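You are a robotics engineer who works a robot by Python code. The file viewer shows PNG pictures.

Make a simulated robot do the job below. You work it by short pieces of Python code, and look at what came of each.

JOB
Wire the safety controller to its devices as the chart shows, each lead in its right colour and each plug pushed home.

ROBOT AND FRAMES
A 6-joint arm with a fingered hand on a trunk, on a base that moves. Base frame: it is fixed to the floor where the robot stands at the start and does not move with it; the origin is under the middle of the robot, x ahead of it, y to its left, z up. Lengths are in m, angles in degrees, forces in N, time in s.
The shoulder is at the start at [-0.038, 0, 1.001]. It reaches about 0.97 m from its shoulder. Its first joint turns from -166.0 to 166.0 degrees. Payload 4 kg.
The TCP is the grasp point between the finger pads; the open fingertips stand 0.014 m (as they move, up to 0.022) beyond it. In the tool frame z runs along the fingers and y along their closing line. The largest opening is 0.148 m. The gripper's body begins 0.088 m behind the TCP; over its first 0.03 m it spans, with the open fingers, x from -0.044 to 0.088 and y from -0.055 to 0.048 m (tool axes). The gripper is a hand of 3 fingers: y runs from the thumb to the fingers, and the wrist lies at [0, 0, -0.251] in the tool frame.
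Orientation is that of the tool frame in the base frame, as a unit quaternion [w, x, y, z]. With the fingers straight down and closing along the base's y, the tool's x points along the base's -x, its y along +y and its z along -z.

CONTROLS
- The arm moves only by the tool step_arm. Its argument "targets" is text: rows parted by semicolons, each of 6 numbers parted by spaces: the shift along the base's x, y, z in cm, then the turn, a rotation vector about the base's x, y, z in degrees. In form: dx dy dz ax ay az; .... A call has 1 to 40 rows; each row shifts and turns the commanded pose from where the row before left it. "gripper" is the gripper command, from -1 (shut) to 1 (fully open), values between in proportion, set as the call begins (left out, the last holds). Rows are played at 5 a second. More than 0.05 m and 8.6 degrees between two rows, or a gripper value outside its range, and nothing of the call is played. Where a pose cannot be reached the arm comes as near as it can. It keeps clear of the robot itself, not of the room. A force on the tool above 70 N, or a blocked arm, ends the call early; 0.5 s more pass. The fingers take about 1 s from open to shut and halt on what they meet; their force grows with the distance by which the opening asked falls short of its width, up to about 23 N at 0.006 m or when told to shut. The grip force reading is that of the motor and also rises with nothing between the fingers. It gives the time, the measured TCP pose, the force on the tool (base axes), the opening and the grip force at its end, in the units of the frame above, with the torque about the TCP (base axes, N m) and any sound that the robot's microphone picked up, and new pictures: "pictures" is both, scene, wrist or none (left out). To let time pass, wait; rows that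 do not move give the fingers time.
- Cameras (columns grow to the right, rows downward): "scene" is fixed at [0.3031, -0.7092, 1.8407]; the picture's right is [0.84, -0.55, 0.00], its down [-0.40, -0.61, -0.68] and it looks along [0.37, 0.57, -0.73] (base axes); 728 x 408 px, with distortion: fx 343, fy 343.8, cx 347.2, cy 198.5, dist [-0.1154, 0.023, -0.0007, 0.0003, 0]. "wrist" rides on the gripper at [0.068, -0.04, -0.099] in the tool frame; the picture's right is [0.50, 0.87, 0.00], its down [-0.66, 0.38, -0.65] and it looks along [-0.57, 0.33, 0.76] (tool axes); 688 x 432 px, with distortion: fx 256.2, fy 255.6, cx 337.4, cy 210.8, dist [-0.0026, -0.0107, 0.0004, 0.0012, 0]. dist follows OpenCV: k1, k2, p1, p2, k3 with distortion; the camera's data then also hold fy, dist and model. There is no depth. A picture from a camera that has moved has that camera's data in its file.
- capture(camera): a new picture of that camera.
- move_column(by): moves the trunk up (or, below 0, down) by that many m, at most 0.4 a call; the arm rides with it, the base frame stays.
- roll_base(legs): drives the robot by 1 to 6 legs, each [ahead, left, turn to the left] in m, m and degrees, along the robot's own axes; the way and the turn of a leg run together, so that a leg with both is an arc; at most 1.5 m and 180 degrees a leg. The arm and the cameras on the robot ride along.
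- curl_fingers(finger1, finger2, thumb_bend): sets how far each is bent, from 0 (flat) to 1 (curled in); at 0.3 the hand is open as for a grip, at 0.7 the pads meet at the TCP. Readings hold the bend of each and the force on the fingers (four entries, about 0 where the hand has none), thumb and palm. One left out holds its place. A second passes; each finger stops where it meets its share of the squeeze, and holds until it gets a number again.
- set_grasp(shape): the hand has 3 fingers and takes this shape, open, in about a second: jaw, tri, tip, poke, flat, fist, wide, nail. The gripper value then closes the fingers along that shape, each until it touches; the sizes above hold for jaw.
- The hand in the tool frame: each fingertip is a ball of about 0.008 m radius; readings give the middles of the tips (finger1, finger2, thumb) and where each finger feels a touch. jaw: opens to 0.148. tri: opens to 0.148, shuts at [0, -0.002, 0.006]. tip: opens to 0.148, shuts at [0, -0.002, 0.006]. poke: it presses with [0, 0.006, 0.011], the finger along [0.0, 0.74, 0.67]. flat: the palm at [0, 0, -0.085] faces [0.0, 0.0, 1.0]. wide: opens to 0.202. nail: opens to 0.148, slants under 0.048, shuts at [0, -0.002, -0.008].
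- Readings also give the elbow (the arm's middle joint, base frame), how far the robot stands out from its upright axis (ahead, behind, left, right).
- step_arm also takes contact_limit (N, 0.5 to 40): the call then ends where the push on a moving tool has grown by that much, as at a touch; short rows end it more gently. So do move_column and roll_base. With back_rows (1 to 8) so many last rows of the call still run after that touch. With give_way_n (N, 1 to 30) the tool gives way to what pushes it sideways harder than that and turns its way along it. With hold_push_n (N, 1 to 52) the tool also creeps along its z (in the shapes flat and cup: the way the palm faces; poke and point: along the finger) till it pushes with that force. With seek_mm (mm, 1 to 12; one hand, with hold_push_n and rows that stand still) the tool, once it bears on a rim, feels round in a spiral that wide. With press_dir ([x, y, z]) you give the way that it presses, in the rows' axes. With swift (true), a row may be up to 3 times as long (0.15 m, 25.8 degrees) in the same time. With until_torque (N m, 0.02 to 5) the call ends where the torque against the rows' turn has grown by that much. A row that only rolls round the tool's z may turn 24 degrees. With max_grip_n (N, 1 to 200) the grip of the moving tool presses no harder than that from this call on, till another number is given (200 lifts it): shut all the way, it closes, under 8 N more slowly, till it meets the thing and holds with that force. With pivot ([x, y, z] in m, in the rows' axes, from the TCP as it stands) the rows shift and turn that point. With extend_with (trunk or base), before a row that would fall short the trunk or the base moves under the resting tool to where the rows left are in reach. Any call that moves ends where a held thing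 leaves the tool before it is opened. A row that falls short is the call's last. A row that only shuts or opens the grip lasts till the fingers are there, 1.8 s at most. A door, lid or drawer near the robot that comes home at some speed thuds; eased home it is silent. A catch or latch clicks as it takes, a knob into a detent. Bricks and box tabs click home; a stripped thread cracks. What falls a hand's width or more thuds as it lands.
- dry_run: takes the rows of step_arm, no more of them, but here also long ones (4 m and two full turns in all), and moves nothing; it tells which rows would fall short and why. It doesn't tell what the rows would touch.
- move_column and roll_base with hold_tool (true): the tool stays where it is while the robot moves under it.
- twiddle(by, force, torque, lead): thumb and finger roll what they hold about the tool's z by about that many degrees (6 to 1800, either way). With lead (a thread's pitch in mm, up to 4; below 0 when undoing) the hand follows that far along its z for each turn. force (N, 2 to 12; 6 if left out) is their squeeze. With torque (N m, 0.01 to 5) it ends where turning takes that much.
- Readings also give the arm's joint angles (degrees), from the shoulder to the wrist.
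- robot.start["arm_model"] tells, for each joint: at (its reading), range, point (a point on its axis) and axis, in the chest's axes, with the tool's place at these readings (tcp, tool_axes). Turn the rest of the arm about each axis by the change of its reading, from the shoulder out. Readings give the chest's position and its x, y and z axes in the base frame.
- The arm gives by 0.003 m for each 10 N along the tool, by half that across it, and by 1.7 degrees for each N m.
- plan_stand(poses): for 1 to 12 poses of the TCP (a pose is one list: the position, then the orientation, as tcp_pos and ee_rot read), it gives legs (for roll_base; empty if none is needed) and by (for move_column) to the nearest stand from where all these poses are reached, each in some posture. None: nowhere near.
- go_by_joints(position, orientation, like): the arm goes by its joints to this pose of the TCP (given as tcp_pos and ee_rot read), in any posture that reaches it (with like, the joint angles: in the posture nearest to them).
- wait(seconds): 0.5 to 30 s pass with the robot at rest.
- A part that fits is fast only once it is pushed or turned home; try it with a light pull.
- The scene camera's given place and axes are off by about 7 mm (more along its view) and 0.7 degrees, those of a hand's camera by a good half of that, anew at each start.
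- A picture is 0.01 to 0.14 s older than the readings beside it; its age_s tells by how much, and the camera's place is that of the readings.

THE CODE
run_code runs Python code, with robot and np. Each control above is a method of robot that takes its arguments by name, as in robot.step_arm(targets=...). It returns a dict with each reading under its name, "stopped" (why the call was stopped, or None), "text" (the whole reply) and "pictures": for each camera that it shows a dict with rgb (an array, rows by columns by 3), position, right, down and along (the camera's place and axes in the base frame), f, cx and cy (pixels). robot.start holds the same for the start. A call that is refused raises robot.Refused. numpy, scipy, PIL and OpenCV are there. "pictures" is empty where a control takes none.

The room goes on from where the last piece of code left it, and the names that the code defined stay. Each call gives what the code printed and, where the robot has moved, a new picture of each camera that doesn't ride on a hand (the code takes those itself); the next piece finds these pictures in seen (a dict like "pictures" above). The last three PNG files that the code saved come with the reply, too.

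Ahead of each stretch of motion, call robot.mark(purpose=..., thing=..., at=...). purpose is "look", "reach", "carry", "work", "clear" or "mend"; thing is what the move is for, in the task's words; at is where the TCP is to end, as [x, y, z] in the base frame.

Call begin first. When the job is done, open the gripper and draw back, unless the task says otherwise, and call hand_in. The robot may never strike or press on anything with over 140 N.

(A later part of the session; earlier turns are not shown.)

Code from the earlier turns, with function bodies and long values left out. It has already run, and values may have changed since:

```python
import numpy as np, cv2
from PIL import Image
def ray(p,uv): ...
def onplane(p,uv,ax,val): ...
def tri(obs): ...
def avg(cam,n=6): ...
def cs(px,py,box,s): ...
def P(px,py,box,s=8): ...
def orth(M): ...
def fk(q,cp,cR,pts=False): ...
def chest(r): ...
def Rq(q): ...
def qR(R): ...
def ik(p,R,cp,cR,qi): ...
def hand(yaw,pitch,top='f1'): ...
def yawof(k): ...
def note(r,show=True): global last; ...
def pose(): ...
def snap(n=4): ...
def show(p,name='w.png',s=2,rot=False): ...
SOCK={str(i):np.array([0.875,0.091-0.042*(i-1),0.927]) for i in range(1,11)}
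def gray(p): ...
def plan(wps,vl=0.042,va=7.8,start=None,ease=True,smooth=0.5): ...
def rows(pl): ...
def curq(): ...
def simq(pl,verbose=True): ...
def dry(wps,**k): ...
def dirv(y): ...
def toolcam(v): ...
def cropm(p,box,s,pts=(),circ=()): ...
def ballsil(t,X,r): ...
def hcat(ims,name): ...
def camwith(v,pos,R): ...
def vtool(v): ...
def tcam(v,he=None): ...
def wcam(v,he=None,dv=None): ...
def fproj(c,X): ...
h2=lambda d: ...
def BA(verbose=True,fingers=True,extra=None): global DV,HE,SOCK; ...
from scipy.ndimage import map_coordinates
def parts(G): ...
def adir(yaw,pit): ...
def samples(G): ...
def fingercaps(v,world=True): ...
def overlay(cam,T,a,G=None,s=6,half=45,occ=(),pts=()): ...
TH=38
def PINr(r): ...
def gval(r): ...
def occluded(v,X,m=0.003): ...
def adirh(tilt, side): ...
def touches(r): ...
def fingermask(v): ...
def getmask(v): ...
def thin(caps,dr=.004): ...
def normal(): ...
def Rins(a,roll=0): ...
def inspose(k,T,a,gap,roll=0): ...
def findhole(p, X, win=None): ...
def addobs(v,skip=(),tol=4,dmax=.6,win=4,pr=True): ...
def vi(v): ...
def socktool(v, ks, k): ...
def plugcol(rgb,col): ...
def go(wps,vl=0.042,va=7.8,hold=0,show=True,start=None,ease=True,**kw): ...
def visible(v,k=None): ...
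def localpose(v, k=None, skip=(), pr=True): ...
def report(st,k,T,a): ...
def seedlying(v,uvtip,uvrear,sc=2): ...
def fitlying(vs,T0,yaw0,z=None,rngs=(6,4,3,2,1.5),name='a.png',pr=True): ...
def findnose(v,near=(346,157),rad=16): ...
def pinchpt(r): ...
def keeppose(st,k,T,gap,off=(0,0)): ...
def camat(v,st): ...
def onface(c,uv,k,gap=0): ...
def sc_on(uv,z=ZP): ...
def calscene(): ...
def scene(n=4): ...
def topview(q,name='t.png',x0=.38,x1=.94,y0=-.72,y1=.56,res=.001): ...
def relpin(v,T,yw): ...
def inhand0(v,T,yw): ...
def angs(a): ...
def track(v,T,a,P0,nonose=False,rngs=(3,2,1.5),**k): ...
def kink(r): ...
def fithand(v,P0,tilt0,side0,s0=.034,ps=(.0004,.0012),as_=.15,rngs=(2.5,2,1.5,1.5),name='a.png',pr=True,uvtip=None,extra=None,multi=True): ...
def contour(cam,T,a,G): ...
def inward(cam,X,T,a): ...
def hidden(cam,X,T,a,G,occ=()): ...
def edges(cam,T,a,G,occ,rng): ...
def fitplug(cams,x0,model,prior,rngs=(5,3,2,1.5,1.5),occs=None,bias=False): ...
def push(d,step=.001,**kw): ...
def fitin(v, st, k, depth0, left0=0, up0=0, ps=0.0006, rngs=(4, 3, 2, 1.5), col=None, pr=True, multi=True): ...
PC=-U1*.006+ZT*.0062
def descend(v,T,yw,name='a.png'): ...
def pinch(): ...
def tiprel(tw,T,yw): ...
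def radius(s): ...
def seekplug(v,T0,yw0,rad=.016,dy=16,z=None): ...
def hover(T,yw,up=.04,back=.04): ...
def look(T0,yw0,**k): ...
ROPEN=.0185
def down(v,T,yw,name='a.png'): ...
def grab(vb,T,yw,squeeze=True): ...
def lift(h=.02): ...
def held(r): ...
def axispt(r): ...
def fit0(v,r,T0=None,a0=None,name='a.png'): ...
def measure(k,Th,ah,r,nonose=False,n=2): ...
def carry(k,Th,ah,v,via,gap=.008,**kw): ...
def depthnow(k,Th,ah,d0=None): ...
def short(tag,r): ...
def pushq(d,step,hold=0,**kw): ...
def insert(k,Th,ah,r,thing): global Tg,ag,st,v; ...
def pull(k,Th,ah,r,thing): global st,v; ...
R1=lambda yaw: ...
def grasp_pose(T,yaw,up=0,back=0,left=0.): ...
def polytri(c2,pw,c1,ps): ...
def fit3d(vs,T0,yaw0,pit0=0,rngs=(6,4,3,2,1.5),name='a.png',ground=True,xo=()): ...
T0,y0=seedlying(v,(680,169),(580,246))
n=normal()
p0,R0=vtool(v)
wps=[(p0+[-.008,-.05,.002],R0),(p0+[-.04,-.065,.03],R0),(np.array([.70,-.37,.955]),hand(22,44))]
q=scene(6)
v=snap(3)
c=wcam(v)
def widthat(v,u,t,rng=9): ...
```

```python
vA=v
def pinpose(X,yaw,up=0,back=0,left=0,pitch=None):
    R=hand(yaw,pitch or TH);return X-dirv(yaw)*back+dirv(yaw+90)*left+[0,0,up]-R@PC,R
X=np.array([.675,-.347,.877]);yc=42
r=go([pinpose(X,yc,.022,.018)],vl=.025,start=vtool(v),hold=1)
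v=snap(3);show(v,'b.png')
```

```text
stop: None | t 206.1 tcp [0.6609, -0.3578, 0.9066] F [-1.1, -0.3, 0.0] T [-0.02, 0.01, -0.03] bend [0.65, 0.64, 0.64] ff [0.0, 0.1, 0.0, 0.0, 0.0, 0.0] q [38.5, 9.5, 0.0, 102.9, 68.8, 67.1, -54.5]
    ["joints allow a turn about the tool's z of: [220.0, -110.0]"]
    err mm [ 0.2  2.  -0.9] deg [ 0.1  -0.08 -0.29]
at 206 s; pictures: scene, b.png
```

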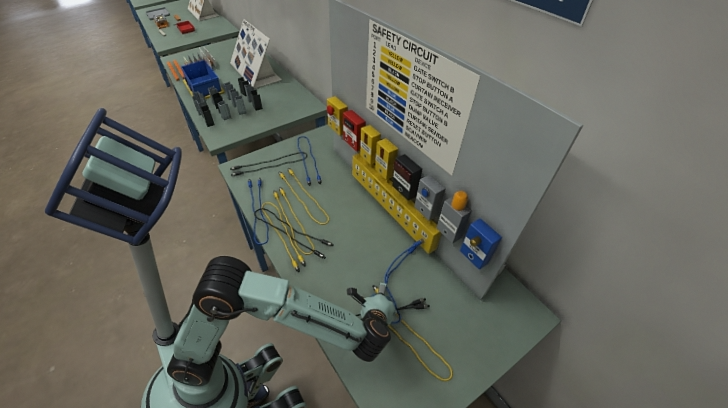

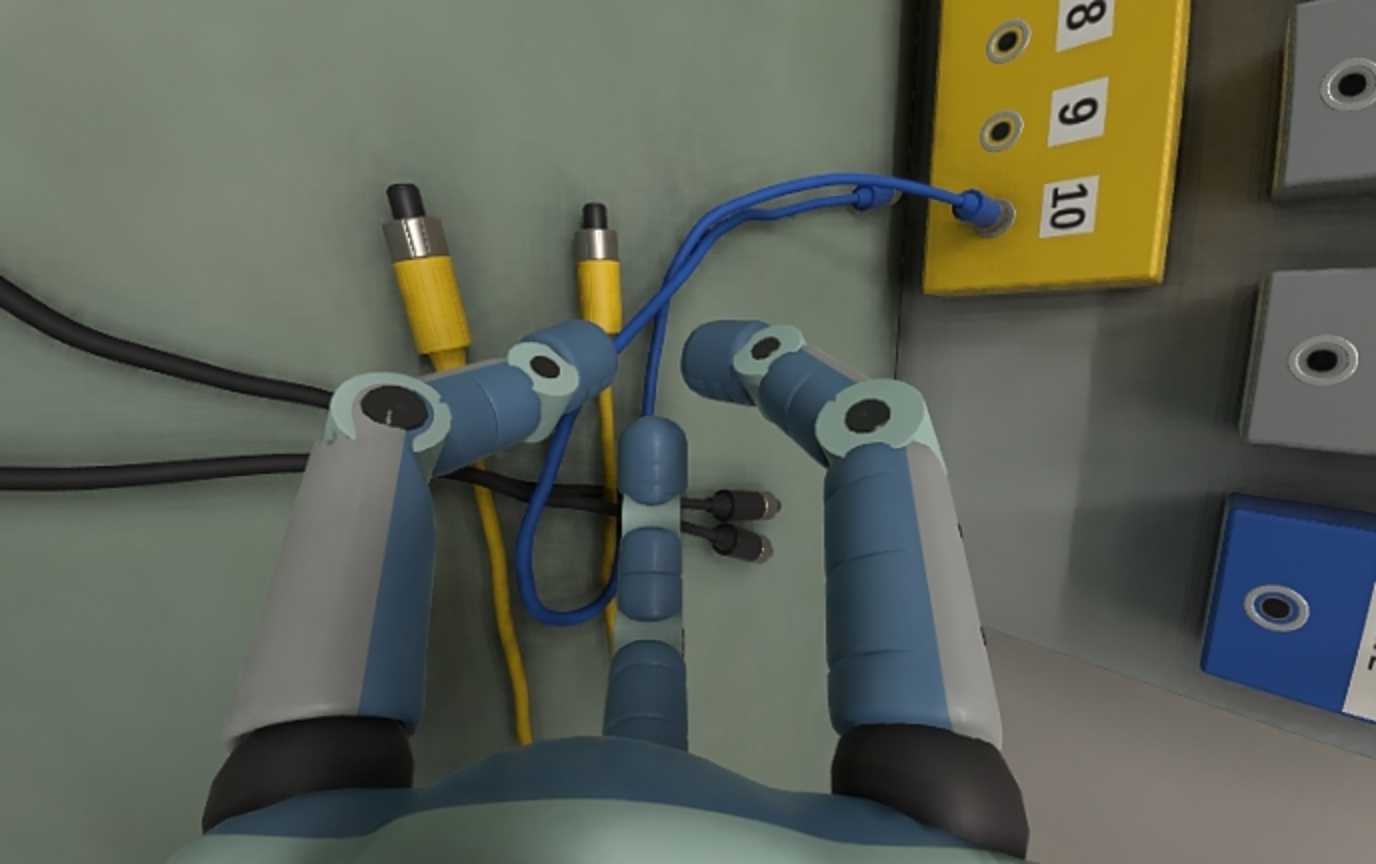

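```python
Apts=np.array([widthat(vA,u,t,7)[0] for u,t in [((246,118),(-.5,.8)),((240,127),(-.5,.8)),((231,143),(-.5,.8)),((221,160),(-.5,.85)),((212,180),(-.4,.9))]]+[[207,192.]])
Bp=np.array([widthat(v,u,t,6)[0] for u,t in [((326,154),(-.6,.75)),((320,161),(-.6,.75)),((314,168),(-.6,.75)),((283,212),(-.4,.9)),((275,235),(-.4,.9))]]);print(Bp.round(1))
polytri(wcam(v),Bp,wcam(vA),Apts)
Bq=np.array([(340,137.),*Bp[:3],(297,189),*Bp[3:]]);print('back');polytri(wcam(vA),Apts,wcam(v),Bq)
```

```text
[[327.1 154.9]
 [319.3 160.4]
 [313.1 167.3]
 [282.4 211.7]
 [274.6 234.8]]
   [ 0.697 -0.331  0.868] 0.2
   [ 0.694 -0.335  0.863] 0.1
   [ 0.688 -0.34   0.863] 0.1
   [ 0.665 -0.37   0.858] 7.8
   [ 0.662 -0.387  0.85 ] 27.5
back
   [ 0.712 -0.324  0.859] 0.2
   [ 0.703 -0.328  0.865] 0.2
   [ 0.692 -0.336  0.863] 0.1
   [ 0.68  -0.345  0.867] 0.1
   [ 0.668 -0.355  0.87 ] 0.2
   [ 0.663 -0.361  0.87 ] 0.1
at 206 s; pictures: none, as the robot has not moved
```

```python
X=np.array([.666,-.3575,.8645]);yc=46
r=go([pinpose(X,yc,.014,0,pitch=47),pinpose(X,yc,pitch=47)],vl=.014,start=vtool(v),hold=1)
v=snap(1);ia=Image.fromarray(v['rgb'][80:280,220:440]).resize((660,600))
r=note(robot.step_arm(targets=';'.join(['0 0 0 0 0 0']*4),gripper=-1,max_grip_n=8))
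v=snap(2);ib=Image.fromarray(v['rgb'][80:280,220:440]).resize((660,600));hcat([ia,ib],'b.png');print(r['fingertips'])
```

```text
stop: None | t 207.2 tcp [0.6668, -0.3587, 0.8727] F [0.0, 0.3, 2.1] T [-0.04, -0.02, -0.07] bend [0.65, 0.65, 0.64] ff [0.0, 0.1, 0.0, 0.0, 0.0, 0.0] q [34.8, 12.9, 0.0, 97.9, 58.2, 64.3, -50.0]
    ["joints allow a turn about the tool's z of: [220.0, -120.0]"]
    err mm [ 0.7 -1.3 -0.4] deg [0.13 0.07 0.26]
stop: None | t 209.0 tcp [0.6672, -0.3557, 0.8709] F [-0.3, -0.2, 0.1] T [0.03, 0.04, -0.01] bend [0.69, 0.69, 0.7] ff [0.0, 0.0, 0.0, 0.0, 0.0, 0.0] q [34.8, 13.0, 0.0, 98.0, 58.3, 64.3, -50.1]
    ['mean force: [-0.04, -0.61, 1.25]', "joints allow a turn about the tool's z of: [220.0, -120.0]"]
[[0.0065, 0.0041, 0.007], [-0.0073, 0.0052, 0.0072], [0.0002, -0.0078, 0.0082]]
at 209 s; pictures: scene, b.png
```

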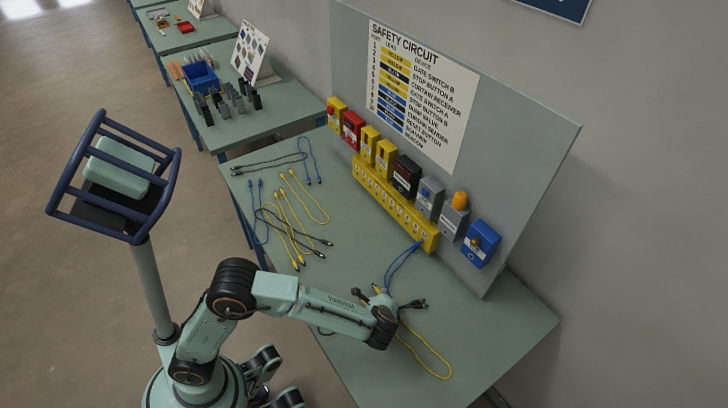

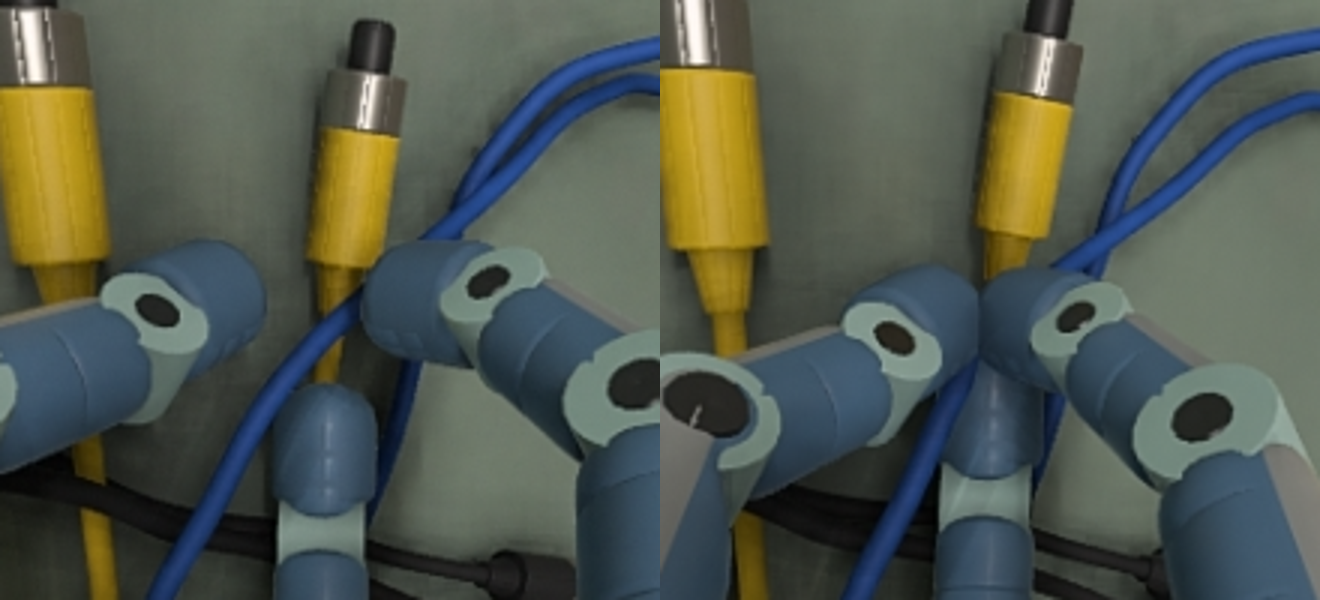

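```python
r=note(robot.curl_fingers(finger1=.73,finger2=.73,thumb_bend=.73));print(r['fingertips'])
r=note(robot.step_arm(targets='0 0 .6 0 0 0;-.2 .3 1.2 0 0 0;-.3 .4 1.2 0 0 0'))
v=snap(2);show(v,'b.png')
```

```text
stop: None | t 211.7 tcp [0.6672, -0.3558, 0.871] F [-0.6, 0.0, 0.7] T [0.0, -0.03, -0.02] bend [0.69, 0.69, 0.7] ff [0.0, 0.0, 0.0, 0.0, 0.0, 0.0] q [34.8, 13.0, 0.0, 98.0, 58.3, 64.3, -50.1]
    ['mean force: [0.16, 0.2, 0.62]']
[[0.0081, 0.0045, 0.0064], [-0.0069, 0.006, 0.0057], [-0.0006, -0.0086, 0.0062]]
stop: None | t 212.9 tcp [0.6617, -0.3511, 0.9006] F [0.9, -0.5, 0.3] T [0.0, 0.02, 0.01] bend [0.7, 0.69, 0.7] ff [0.0, 0.0, 0.0, 0.1, 0.0, 0.0] q [34.9, 10.0, 0.0, 97.2, 56.8, 66.4, -46.6]
    ["joints allow a turn about the tool's z of: [210.0, -120.0]"]
at 213 s; pictures: scene, b.png
```

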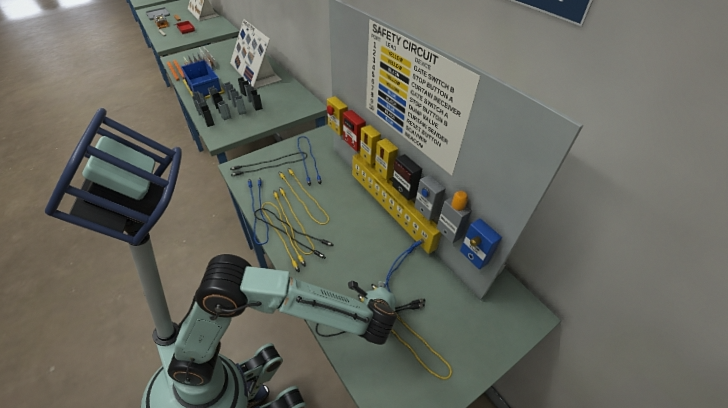

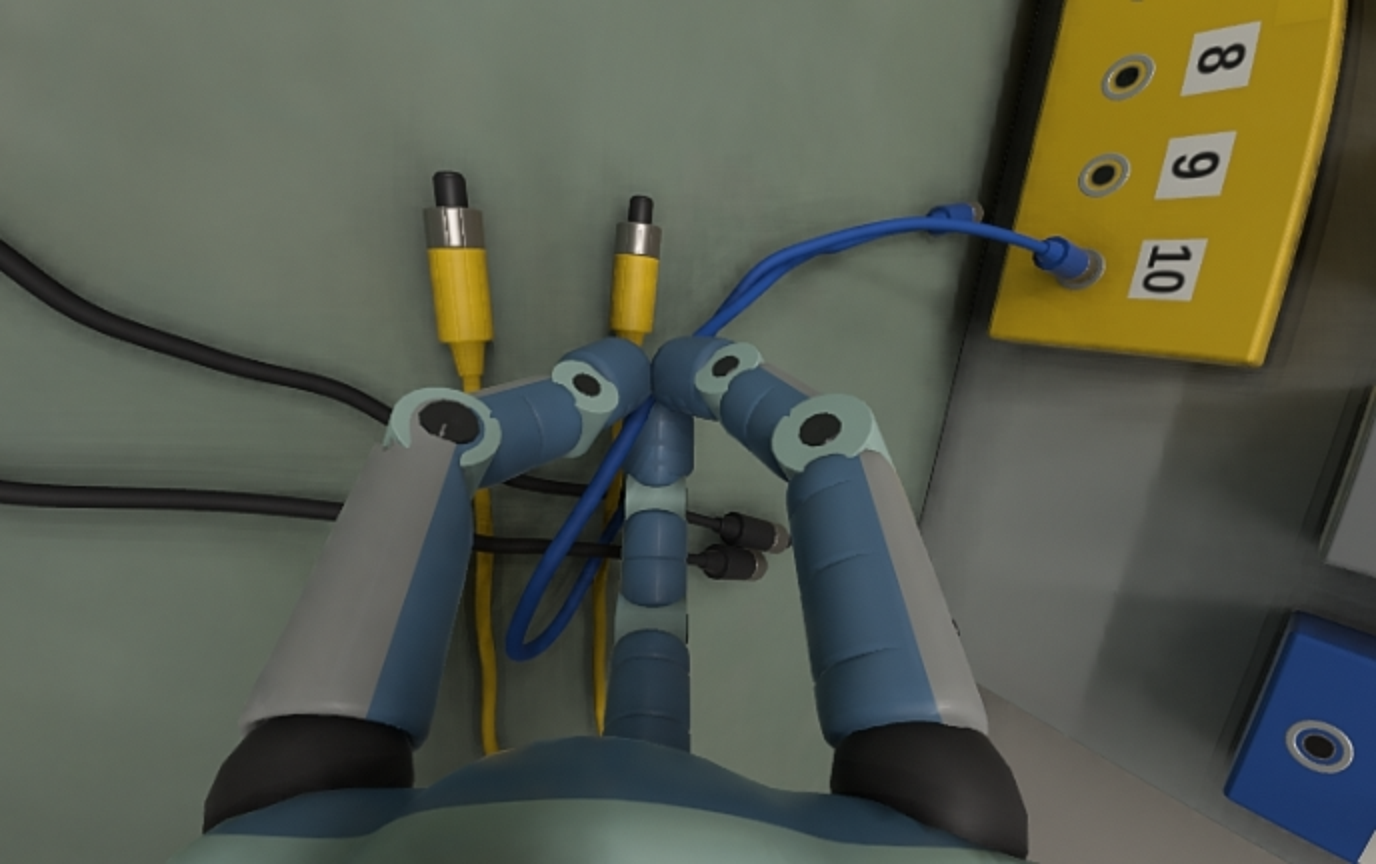

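```python
wps=[pinpose(np.array([.665,-.31,.96]),35,pitch=47),pinpose(np.array([.64,-.22,.99]),12,pitch=47),pinpose(np.array([.61,-.19,.975]),0,pitch=47)]
simq(plan(wps))
robot.mark(purpose='mend',thing='fallen blue lead',at=list(map(float,wps[-1][0])))
r=go(wps,vl=.022,va=6,start=vtool(v),hold=3)
v=snap(1);show(v,'b.png')
```

```text
n 8 q end [ -7. -22. 120. -14.  26.  77.] min [ -7. -22.  98. -14.  26. -43.] max [ 34.   7. 120.  57.  64.  77.] maxstep [ 9.  6.  4. 25.  9. 32.] err 0.000
stop: None | t 216.4 tcp [0.6085, -0.1923, 0.9834] F [0.0, 0.1, -0.1] T [-0.02, -0.02, 0.01] bend [0.7, 0.69, 0.7] ff [0.1, 0.1, 0.0, 0.0, 0.1, 0.0] q [-7.1, -21.9, 0.0, 119.9, -13.9, 26.2, 76.7]
    ['mean force: [-0.13, 0.32, -0.29]', "joints allow a turn about the tool's z of: [90.0, -250.0]"]
    err mm [-1.7 -2.3 -0.2] deg [ 0.09  0.12 -0.34]
at 217 s; pictures: scene, b.png
```

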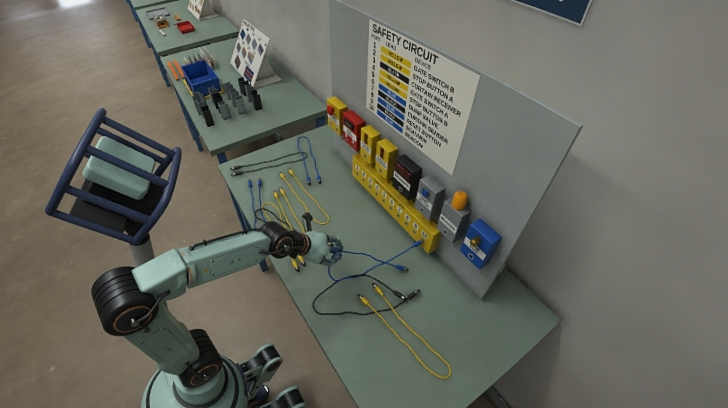

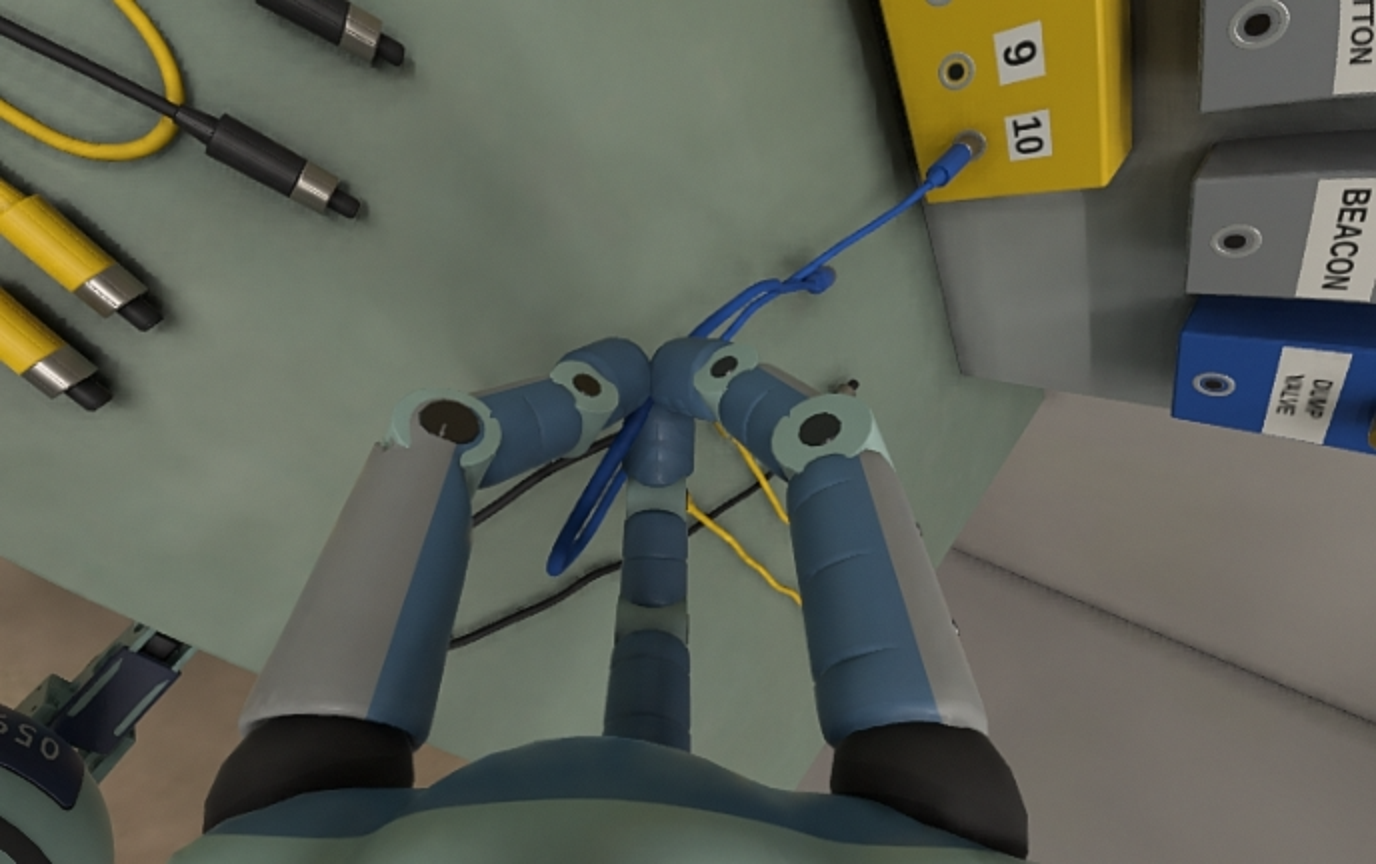

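```python
q=scene(6);v=snap(2);topview(q,'a.png')
Image.fromarray(q['rgb'][220:340,295:455]).resize((1280,960),Image.BICUBIC).save('c.png')
Image.fromarray(v['rgb'][60:220,320:500]).resize((1080,960),Image.BICUBIC).save('b.png')
```

```text
at 220 s; pictures: a.png, c.png, b.png
```

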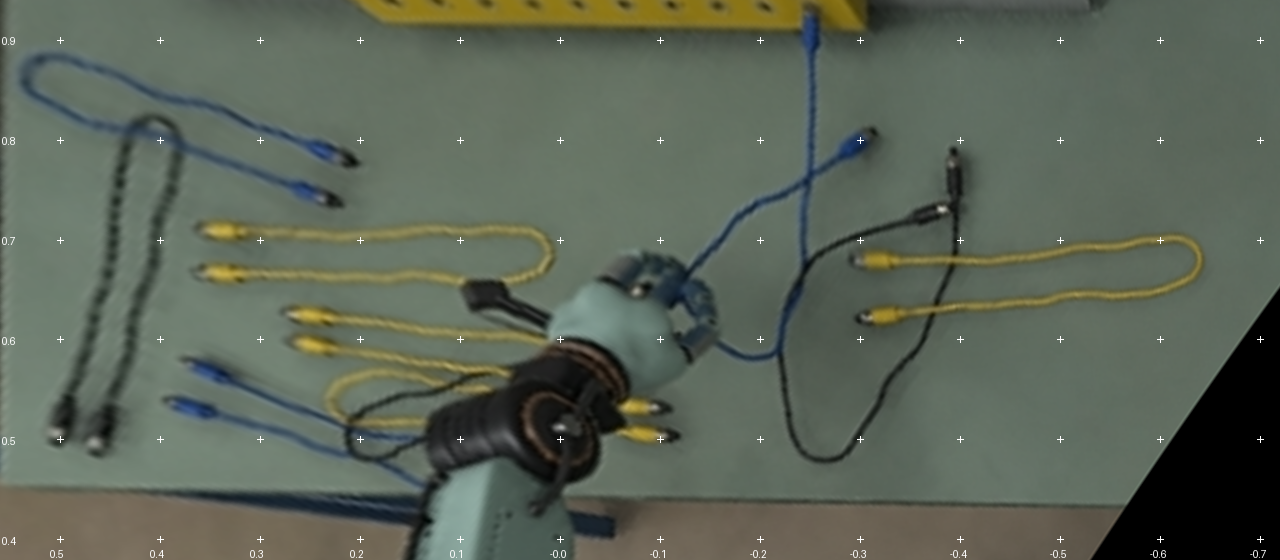

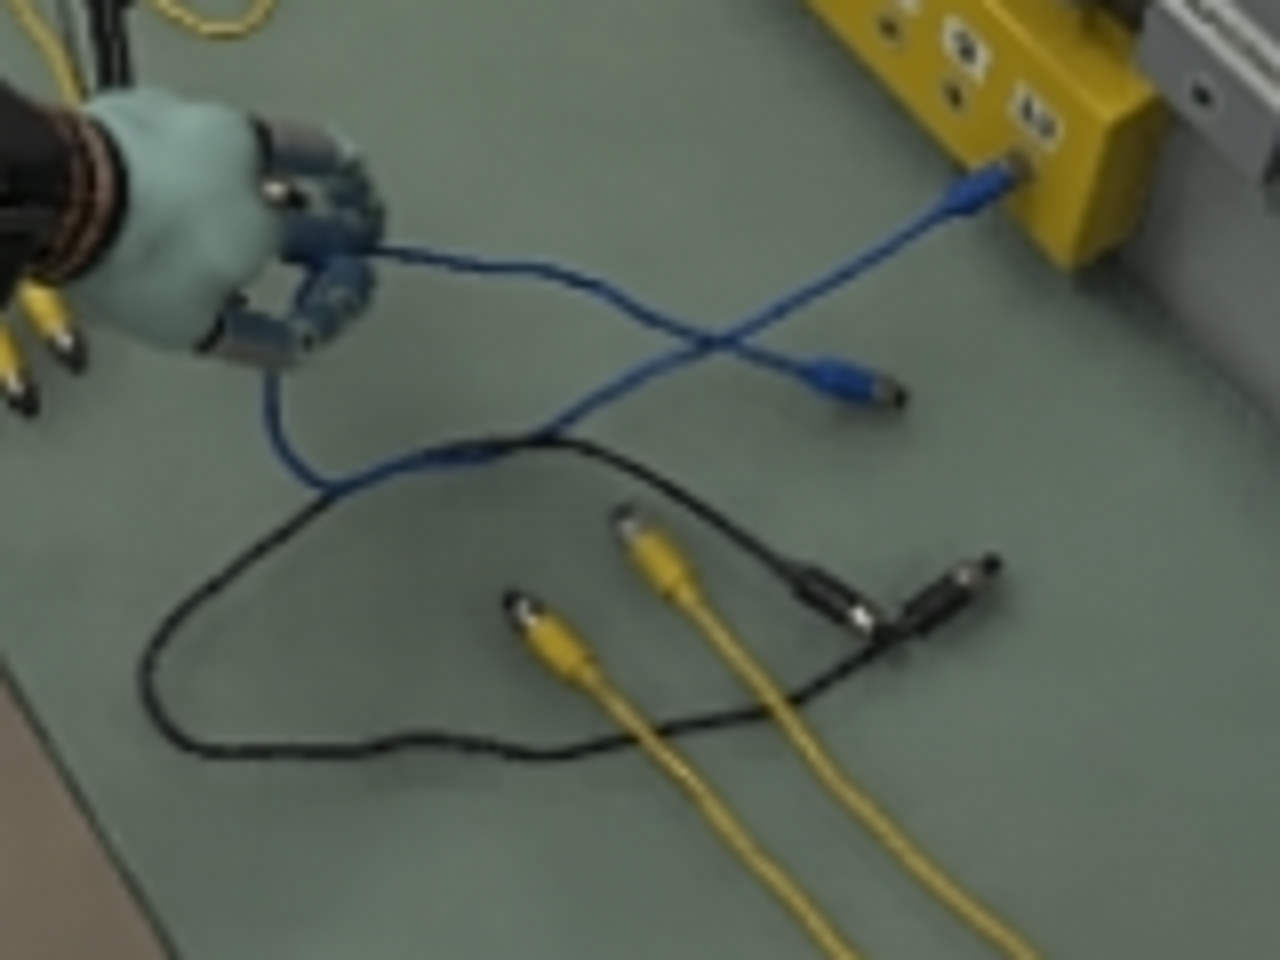

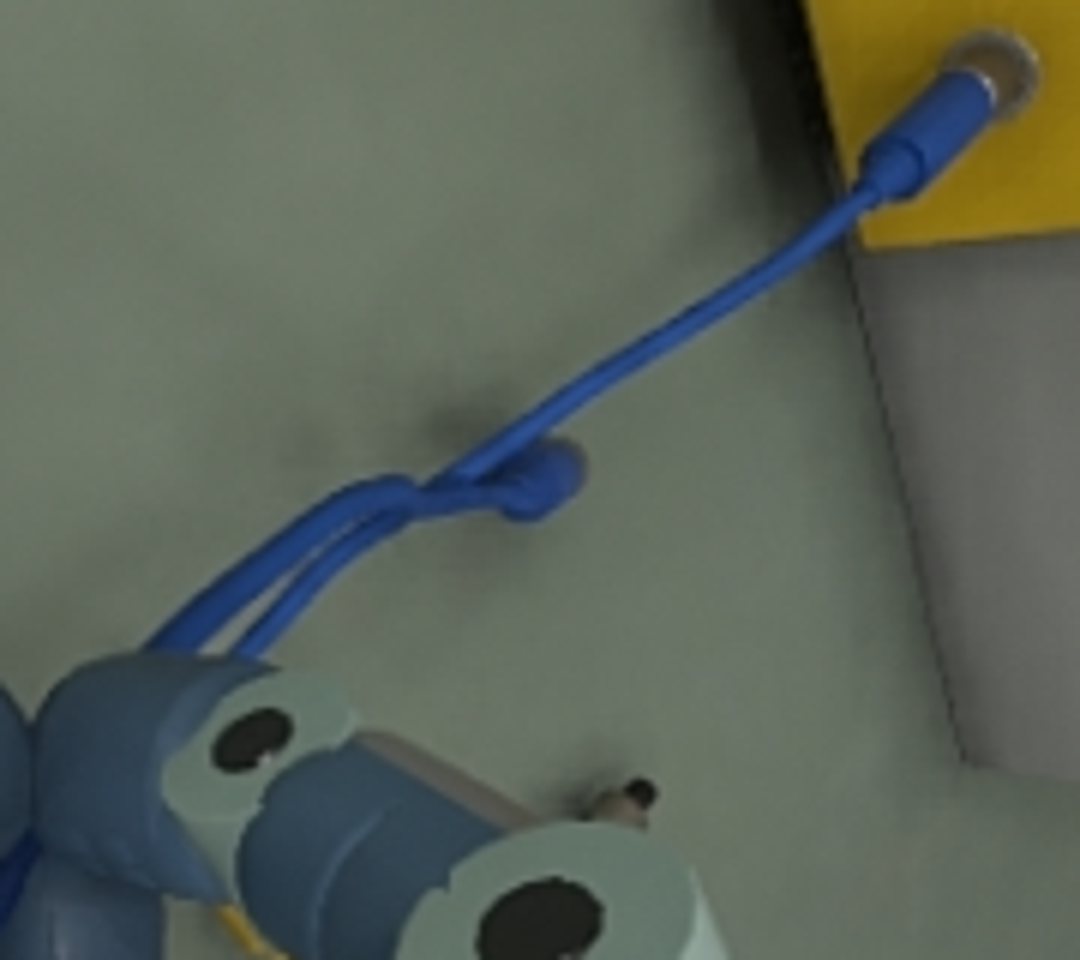

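```python
wps=[pinpose(np.array([.655,-.19,1.05]),0,pitch=47),pinpose(np.array([.685,-.14,1.08]),8,pitch=47),pinpose(np.array([.70,-.10,1.065]),14,pitch=47)]
simq(plan(wps))
r=go(wps,vl=.018,va=6,start=vtool(v),hold=4)
v=snap(1);show(v,'b.png');q=scene(1)
Image.fromarray(q['rgb'][190:330,295:455]).resize((1120,980),Image.BICUBIC).save('c.png')
```

```text
n 6 q end [-14.  -8.  90.  -4.  41.  60.] min [-14. -21.  90. -12.  29.  60.] max [ -7.  -8. 116.  -4.  42.  75.] maxstep [3. 3. 8. 3. 5. 5.] err 0.000
stop: None | t 225.8 tcp [0.7005, -0.0989, 1.0741] F [-0.2, -0.2, -1.3] T [-0.01, -0.01, -0.04] bend [0.7, 0.69, 0.7] ff [0.0, 0.0, 0.1, 0.1, 0.1, 0.0] q [-14.2, -7.9, 0.0, 90.0, -3.3, 41.2, 60.2]
    ['mean force: [0.01, -0.19, -0.8]', "joints allow a turn about the tool's z of: [110.0, -230.0]"]
    err mm [0.3 1.1 0.5] deg [ 0.35 -0.12 -0.07]
at 227 s; pictures: scene, b.png, c.png
```

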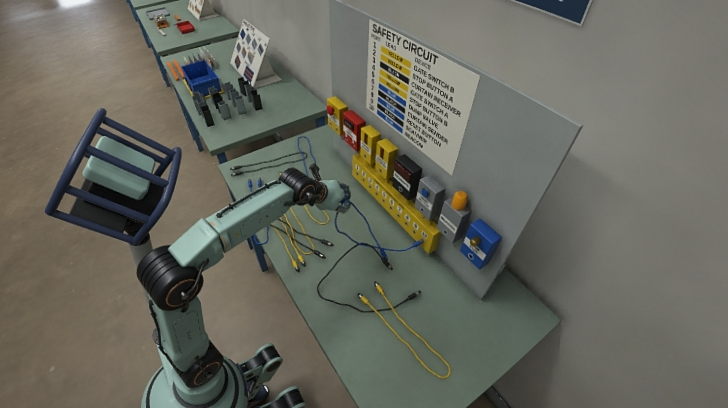

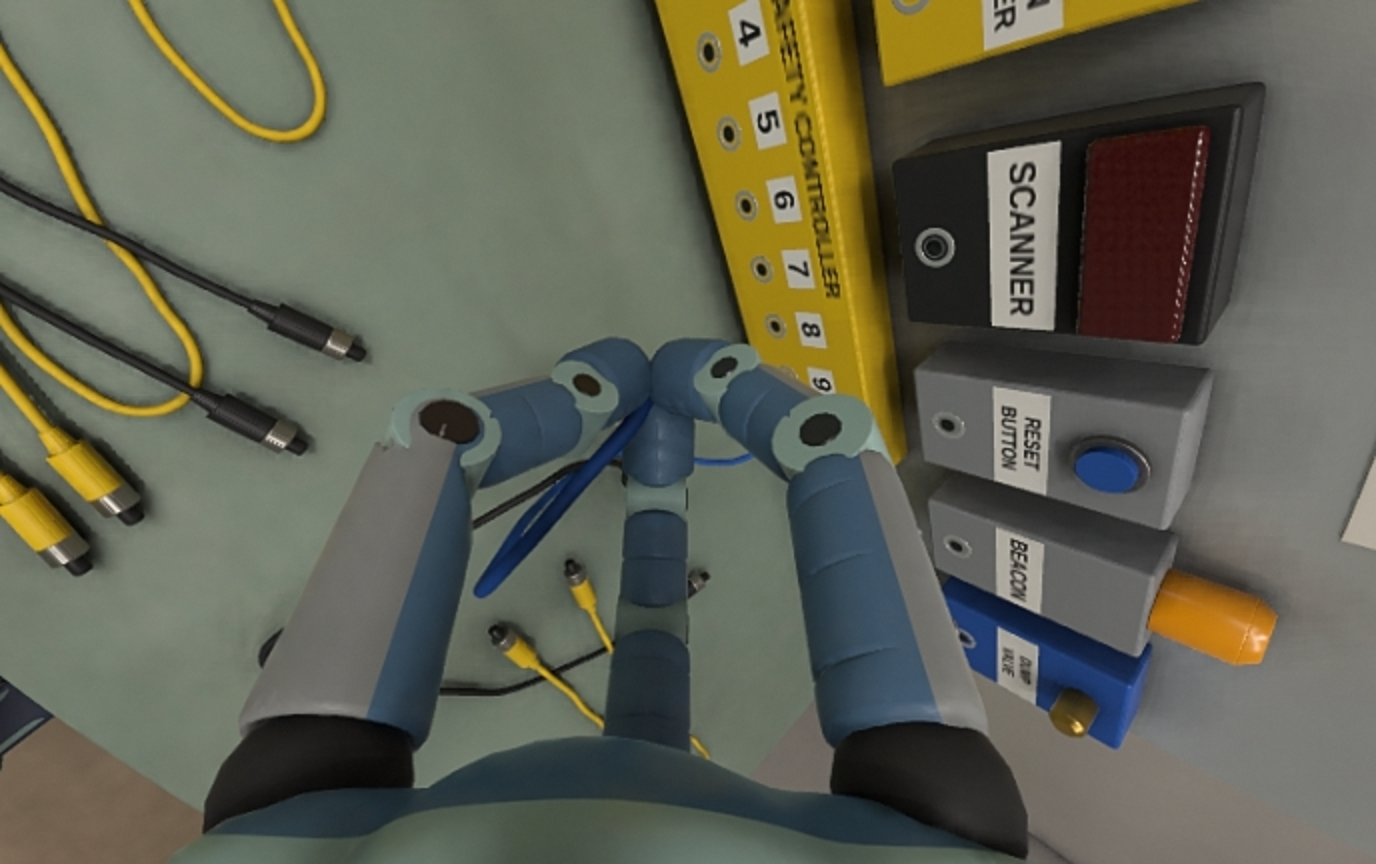

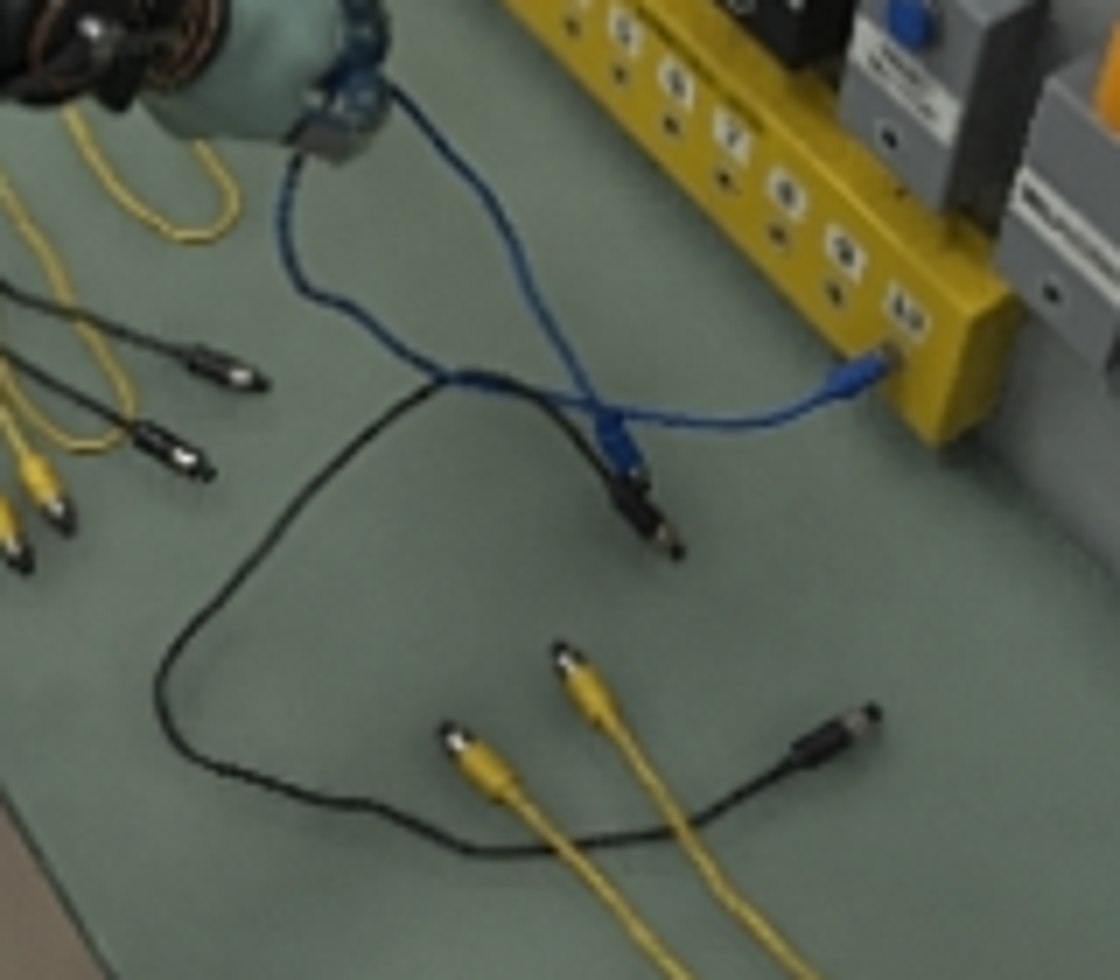

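```python
wps=[pinpose(np.array([.735,-.15,1.11]),18,pitch=47),pinpose(np.array([.745,-.14,1.115]),26,pitch=47)]
simq(plan(wps))
r=go(wps,vl=.015,va=5,start=vtool(v),hold=4)
v=snap(1);show(v,'b.png');q=scene(1)
Image.fromarray(q['rgb'][180:330,295:455]).resize((1120,1050),Image.BICUBIC).save('c.png')
```

```text
n 4 q end [-1.  1. 70. 20. 57. 30.] min [-11.  -7.  70.   1.  44.  30.] max [-1.  1. 87. 20. 57. 54.] maxstep [ 5.  3.  7.  8.  6. 11.] err 0.000
stop: None | t 231.4 tcp [0.745, -0.1407, 1.1242] F [0.2, 1.1, -0.3] T [0.05, 0.03, -0.02] bend [0.7, 0.69, 0.7] ff [0.0, 0.0, 0.0, 0.1, 0.1, 0.0] q [-1.0, 0.6, 0.0, 70.1, 19.4, 56.8, 30.0]
    ['mean force: [-0.21, -0.22, -0.74]', "joints allow a turn about the tool's z of: [140.0, -200.0]"]
    err mm [-0.1 -0.8  0.6] deg [-0.47 -0.07 -0.18]
at 232 s; pictures: scene, b.png, c.png
```

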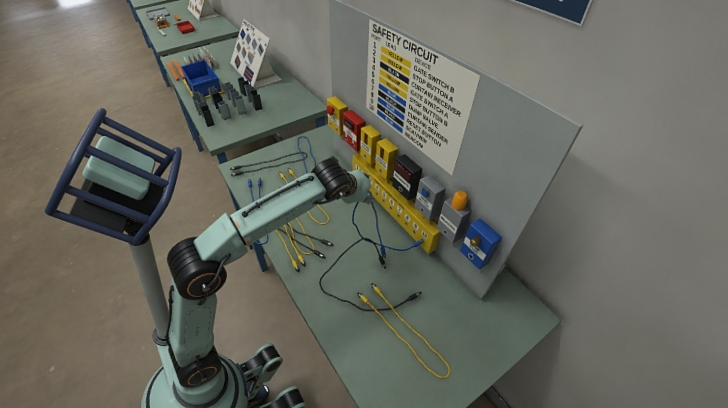

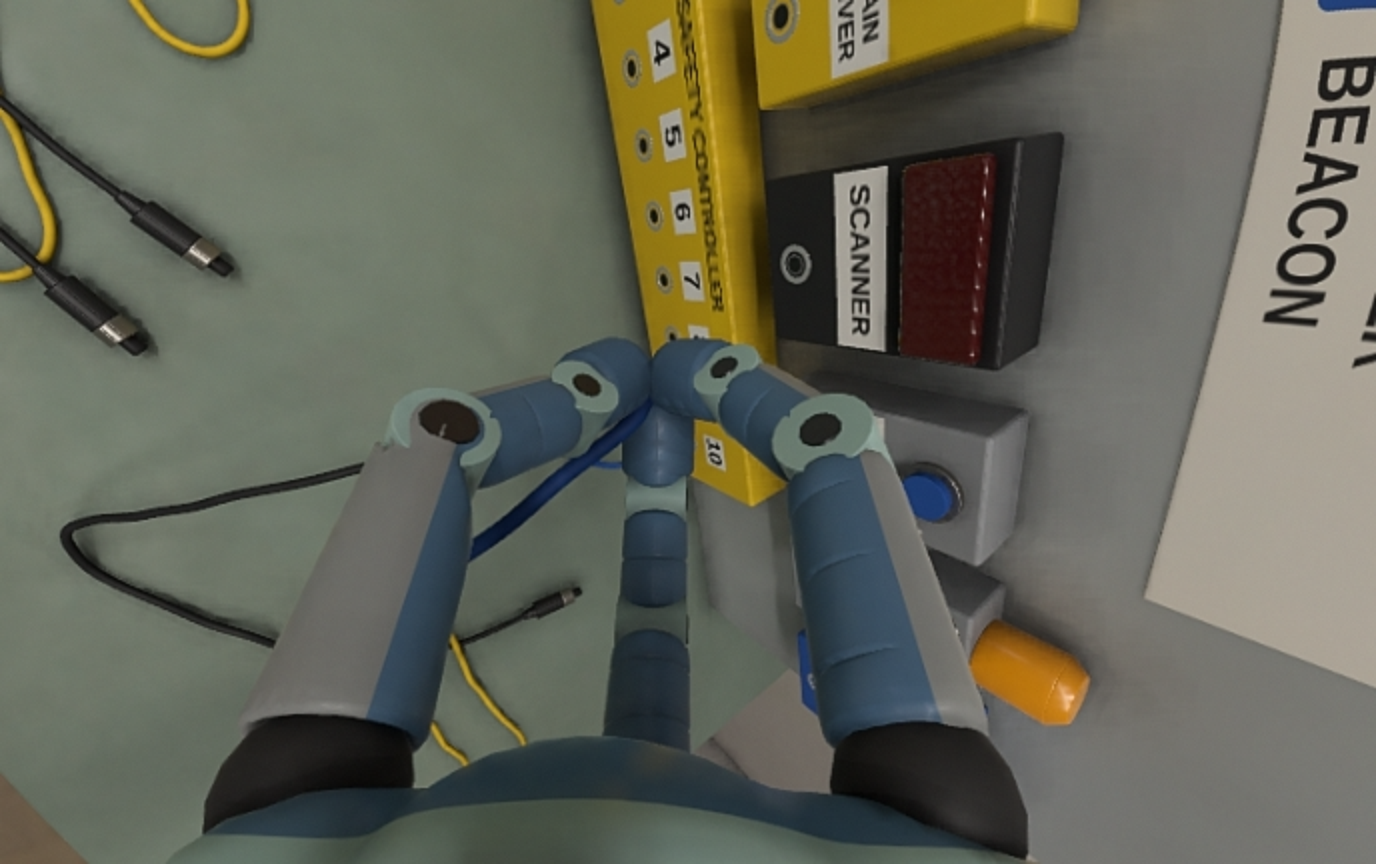

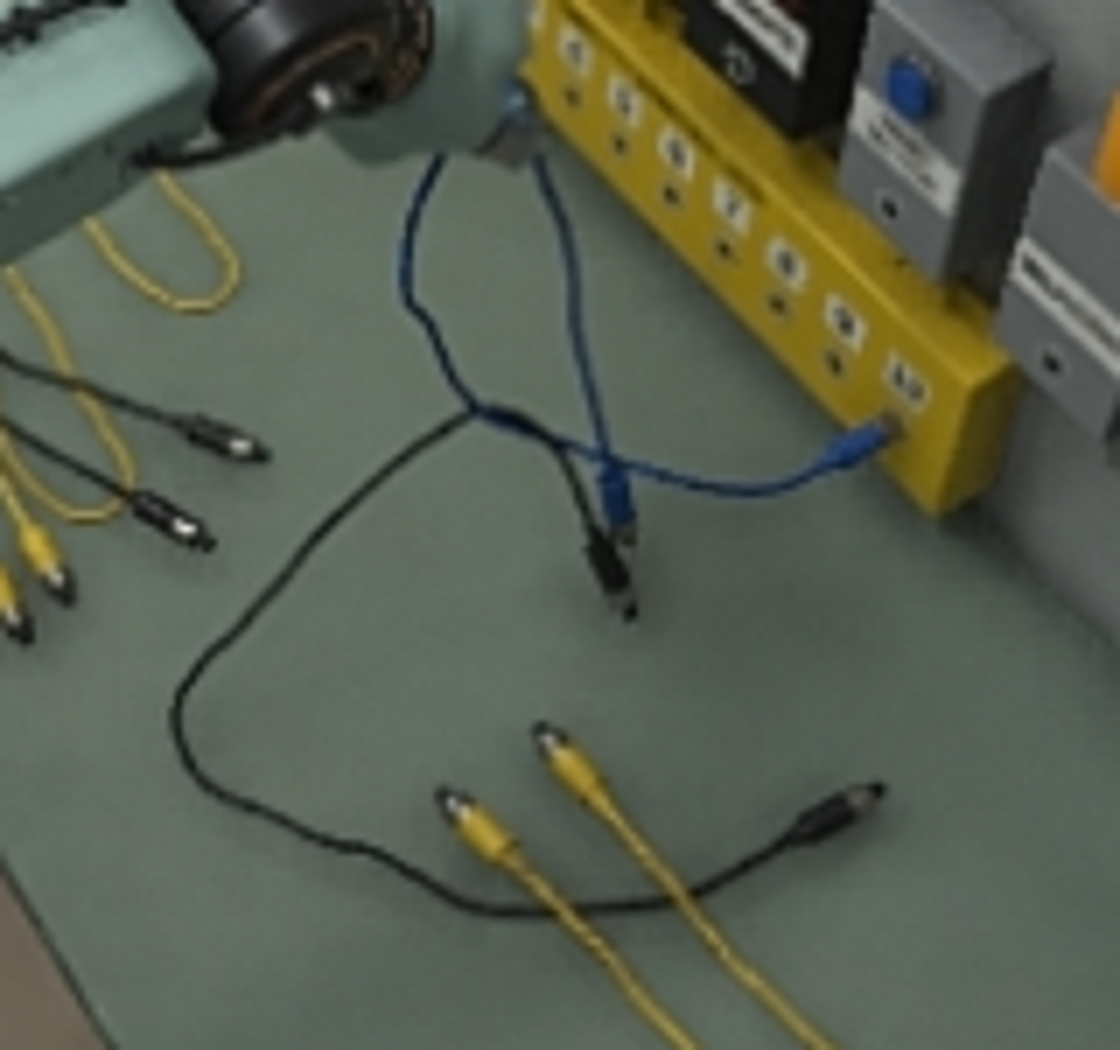

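```python
wps=[pinpose(np.array([.76,-.30,1.135]),8,pitch=47),pinpose(np.array([.785,-.46,1.125]),-10,pitch=47),pinpose(np.array([.79,-.485,1.09]),-14,pitch=47)]
simq(plan(wps))
robot.mark(purpose='mend',thing='fallen blue lead',at=list(map(float,wps[-1][0])))
r=go(wps,vl=.024,va=5,start=vtool(v),hold=3)
v=snap(1);show(v,'b.png');q=scene(1)
Image.fromarray(q['rgb'][220:370,320:480]).resize((1120,1050),Image.BICUBIC).save('c.png')
```

```text
n 10 q end [29. 17. 52. 18. 57. 44.] min [ 1.  1. 50. 18. 57. 30.] max [29. 17. 70. 22. 62. 44.] maxstep [5. 3. 4. 1. 3. 3.] err 0.000
stop: None | t 236.0 tcp [0.7898, -0.4849, 1.0975] F [0.2, 0.0, -0.2] T [0.02, -0.01, -0.02] bend [0.7, 0.69, 0.7] ff [0.0, 0.0, 0.0, 0.0, 0.0, 0.0] q [29.7, 16.8, 0.0, 52.3, 18.6, 57.5, 43.2]
    ['mean force: [0.25, 0.1, -0.25]', "joints allow a turn about the tool's z of: [130.0, -210.0]"]
    err mm [-0.4  0.1 -1.1] deg [0.37 0.11 0.43]
at 237 s; pictures: scene, b.png, c.png
```

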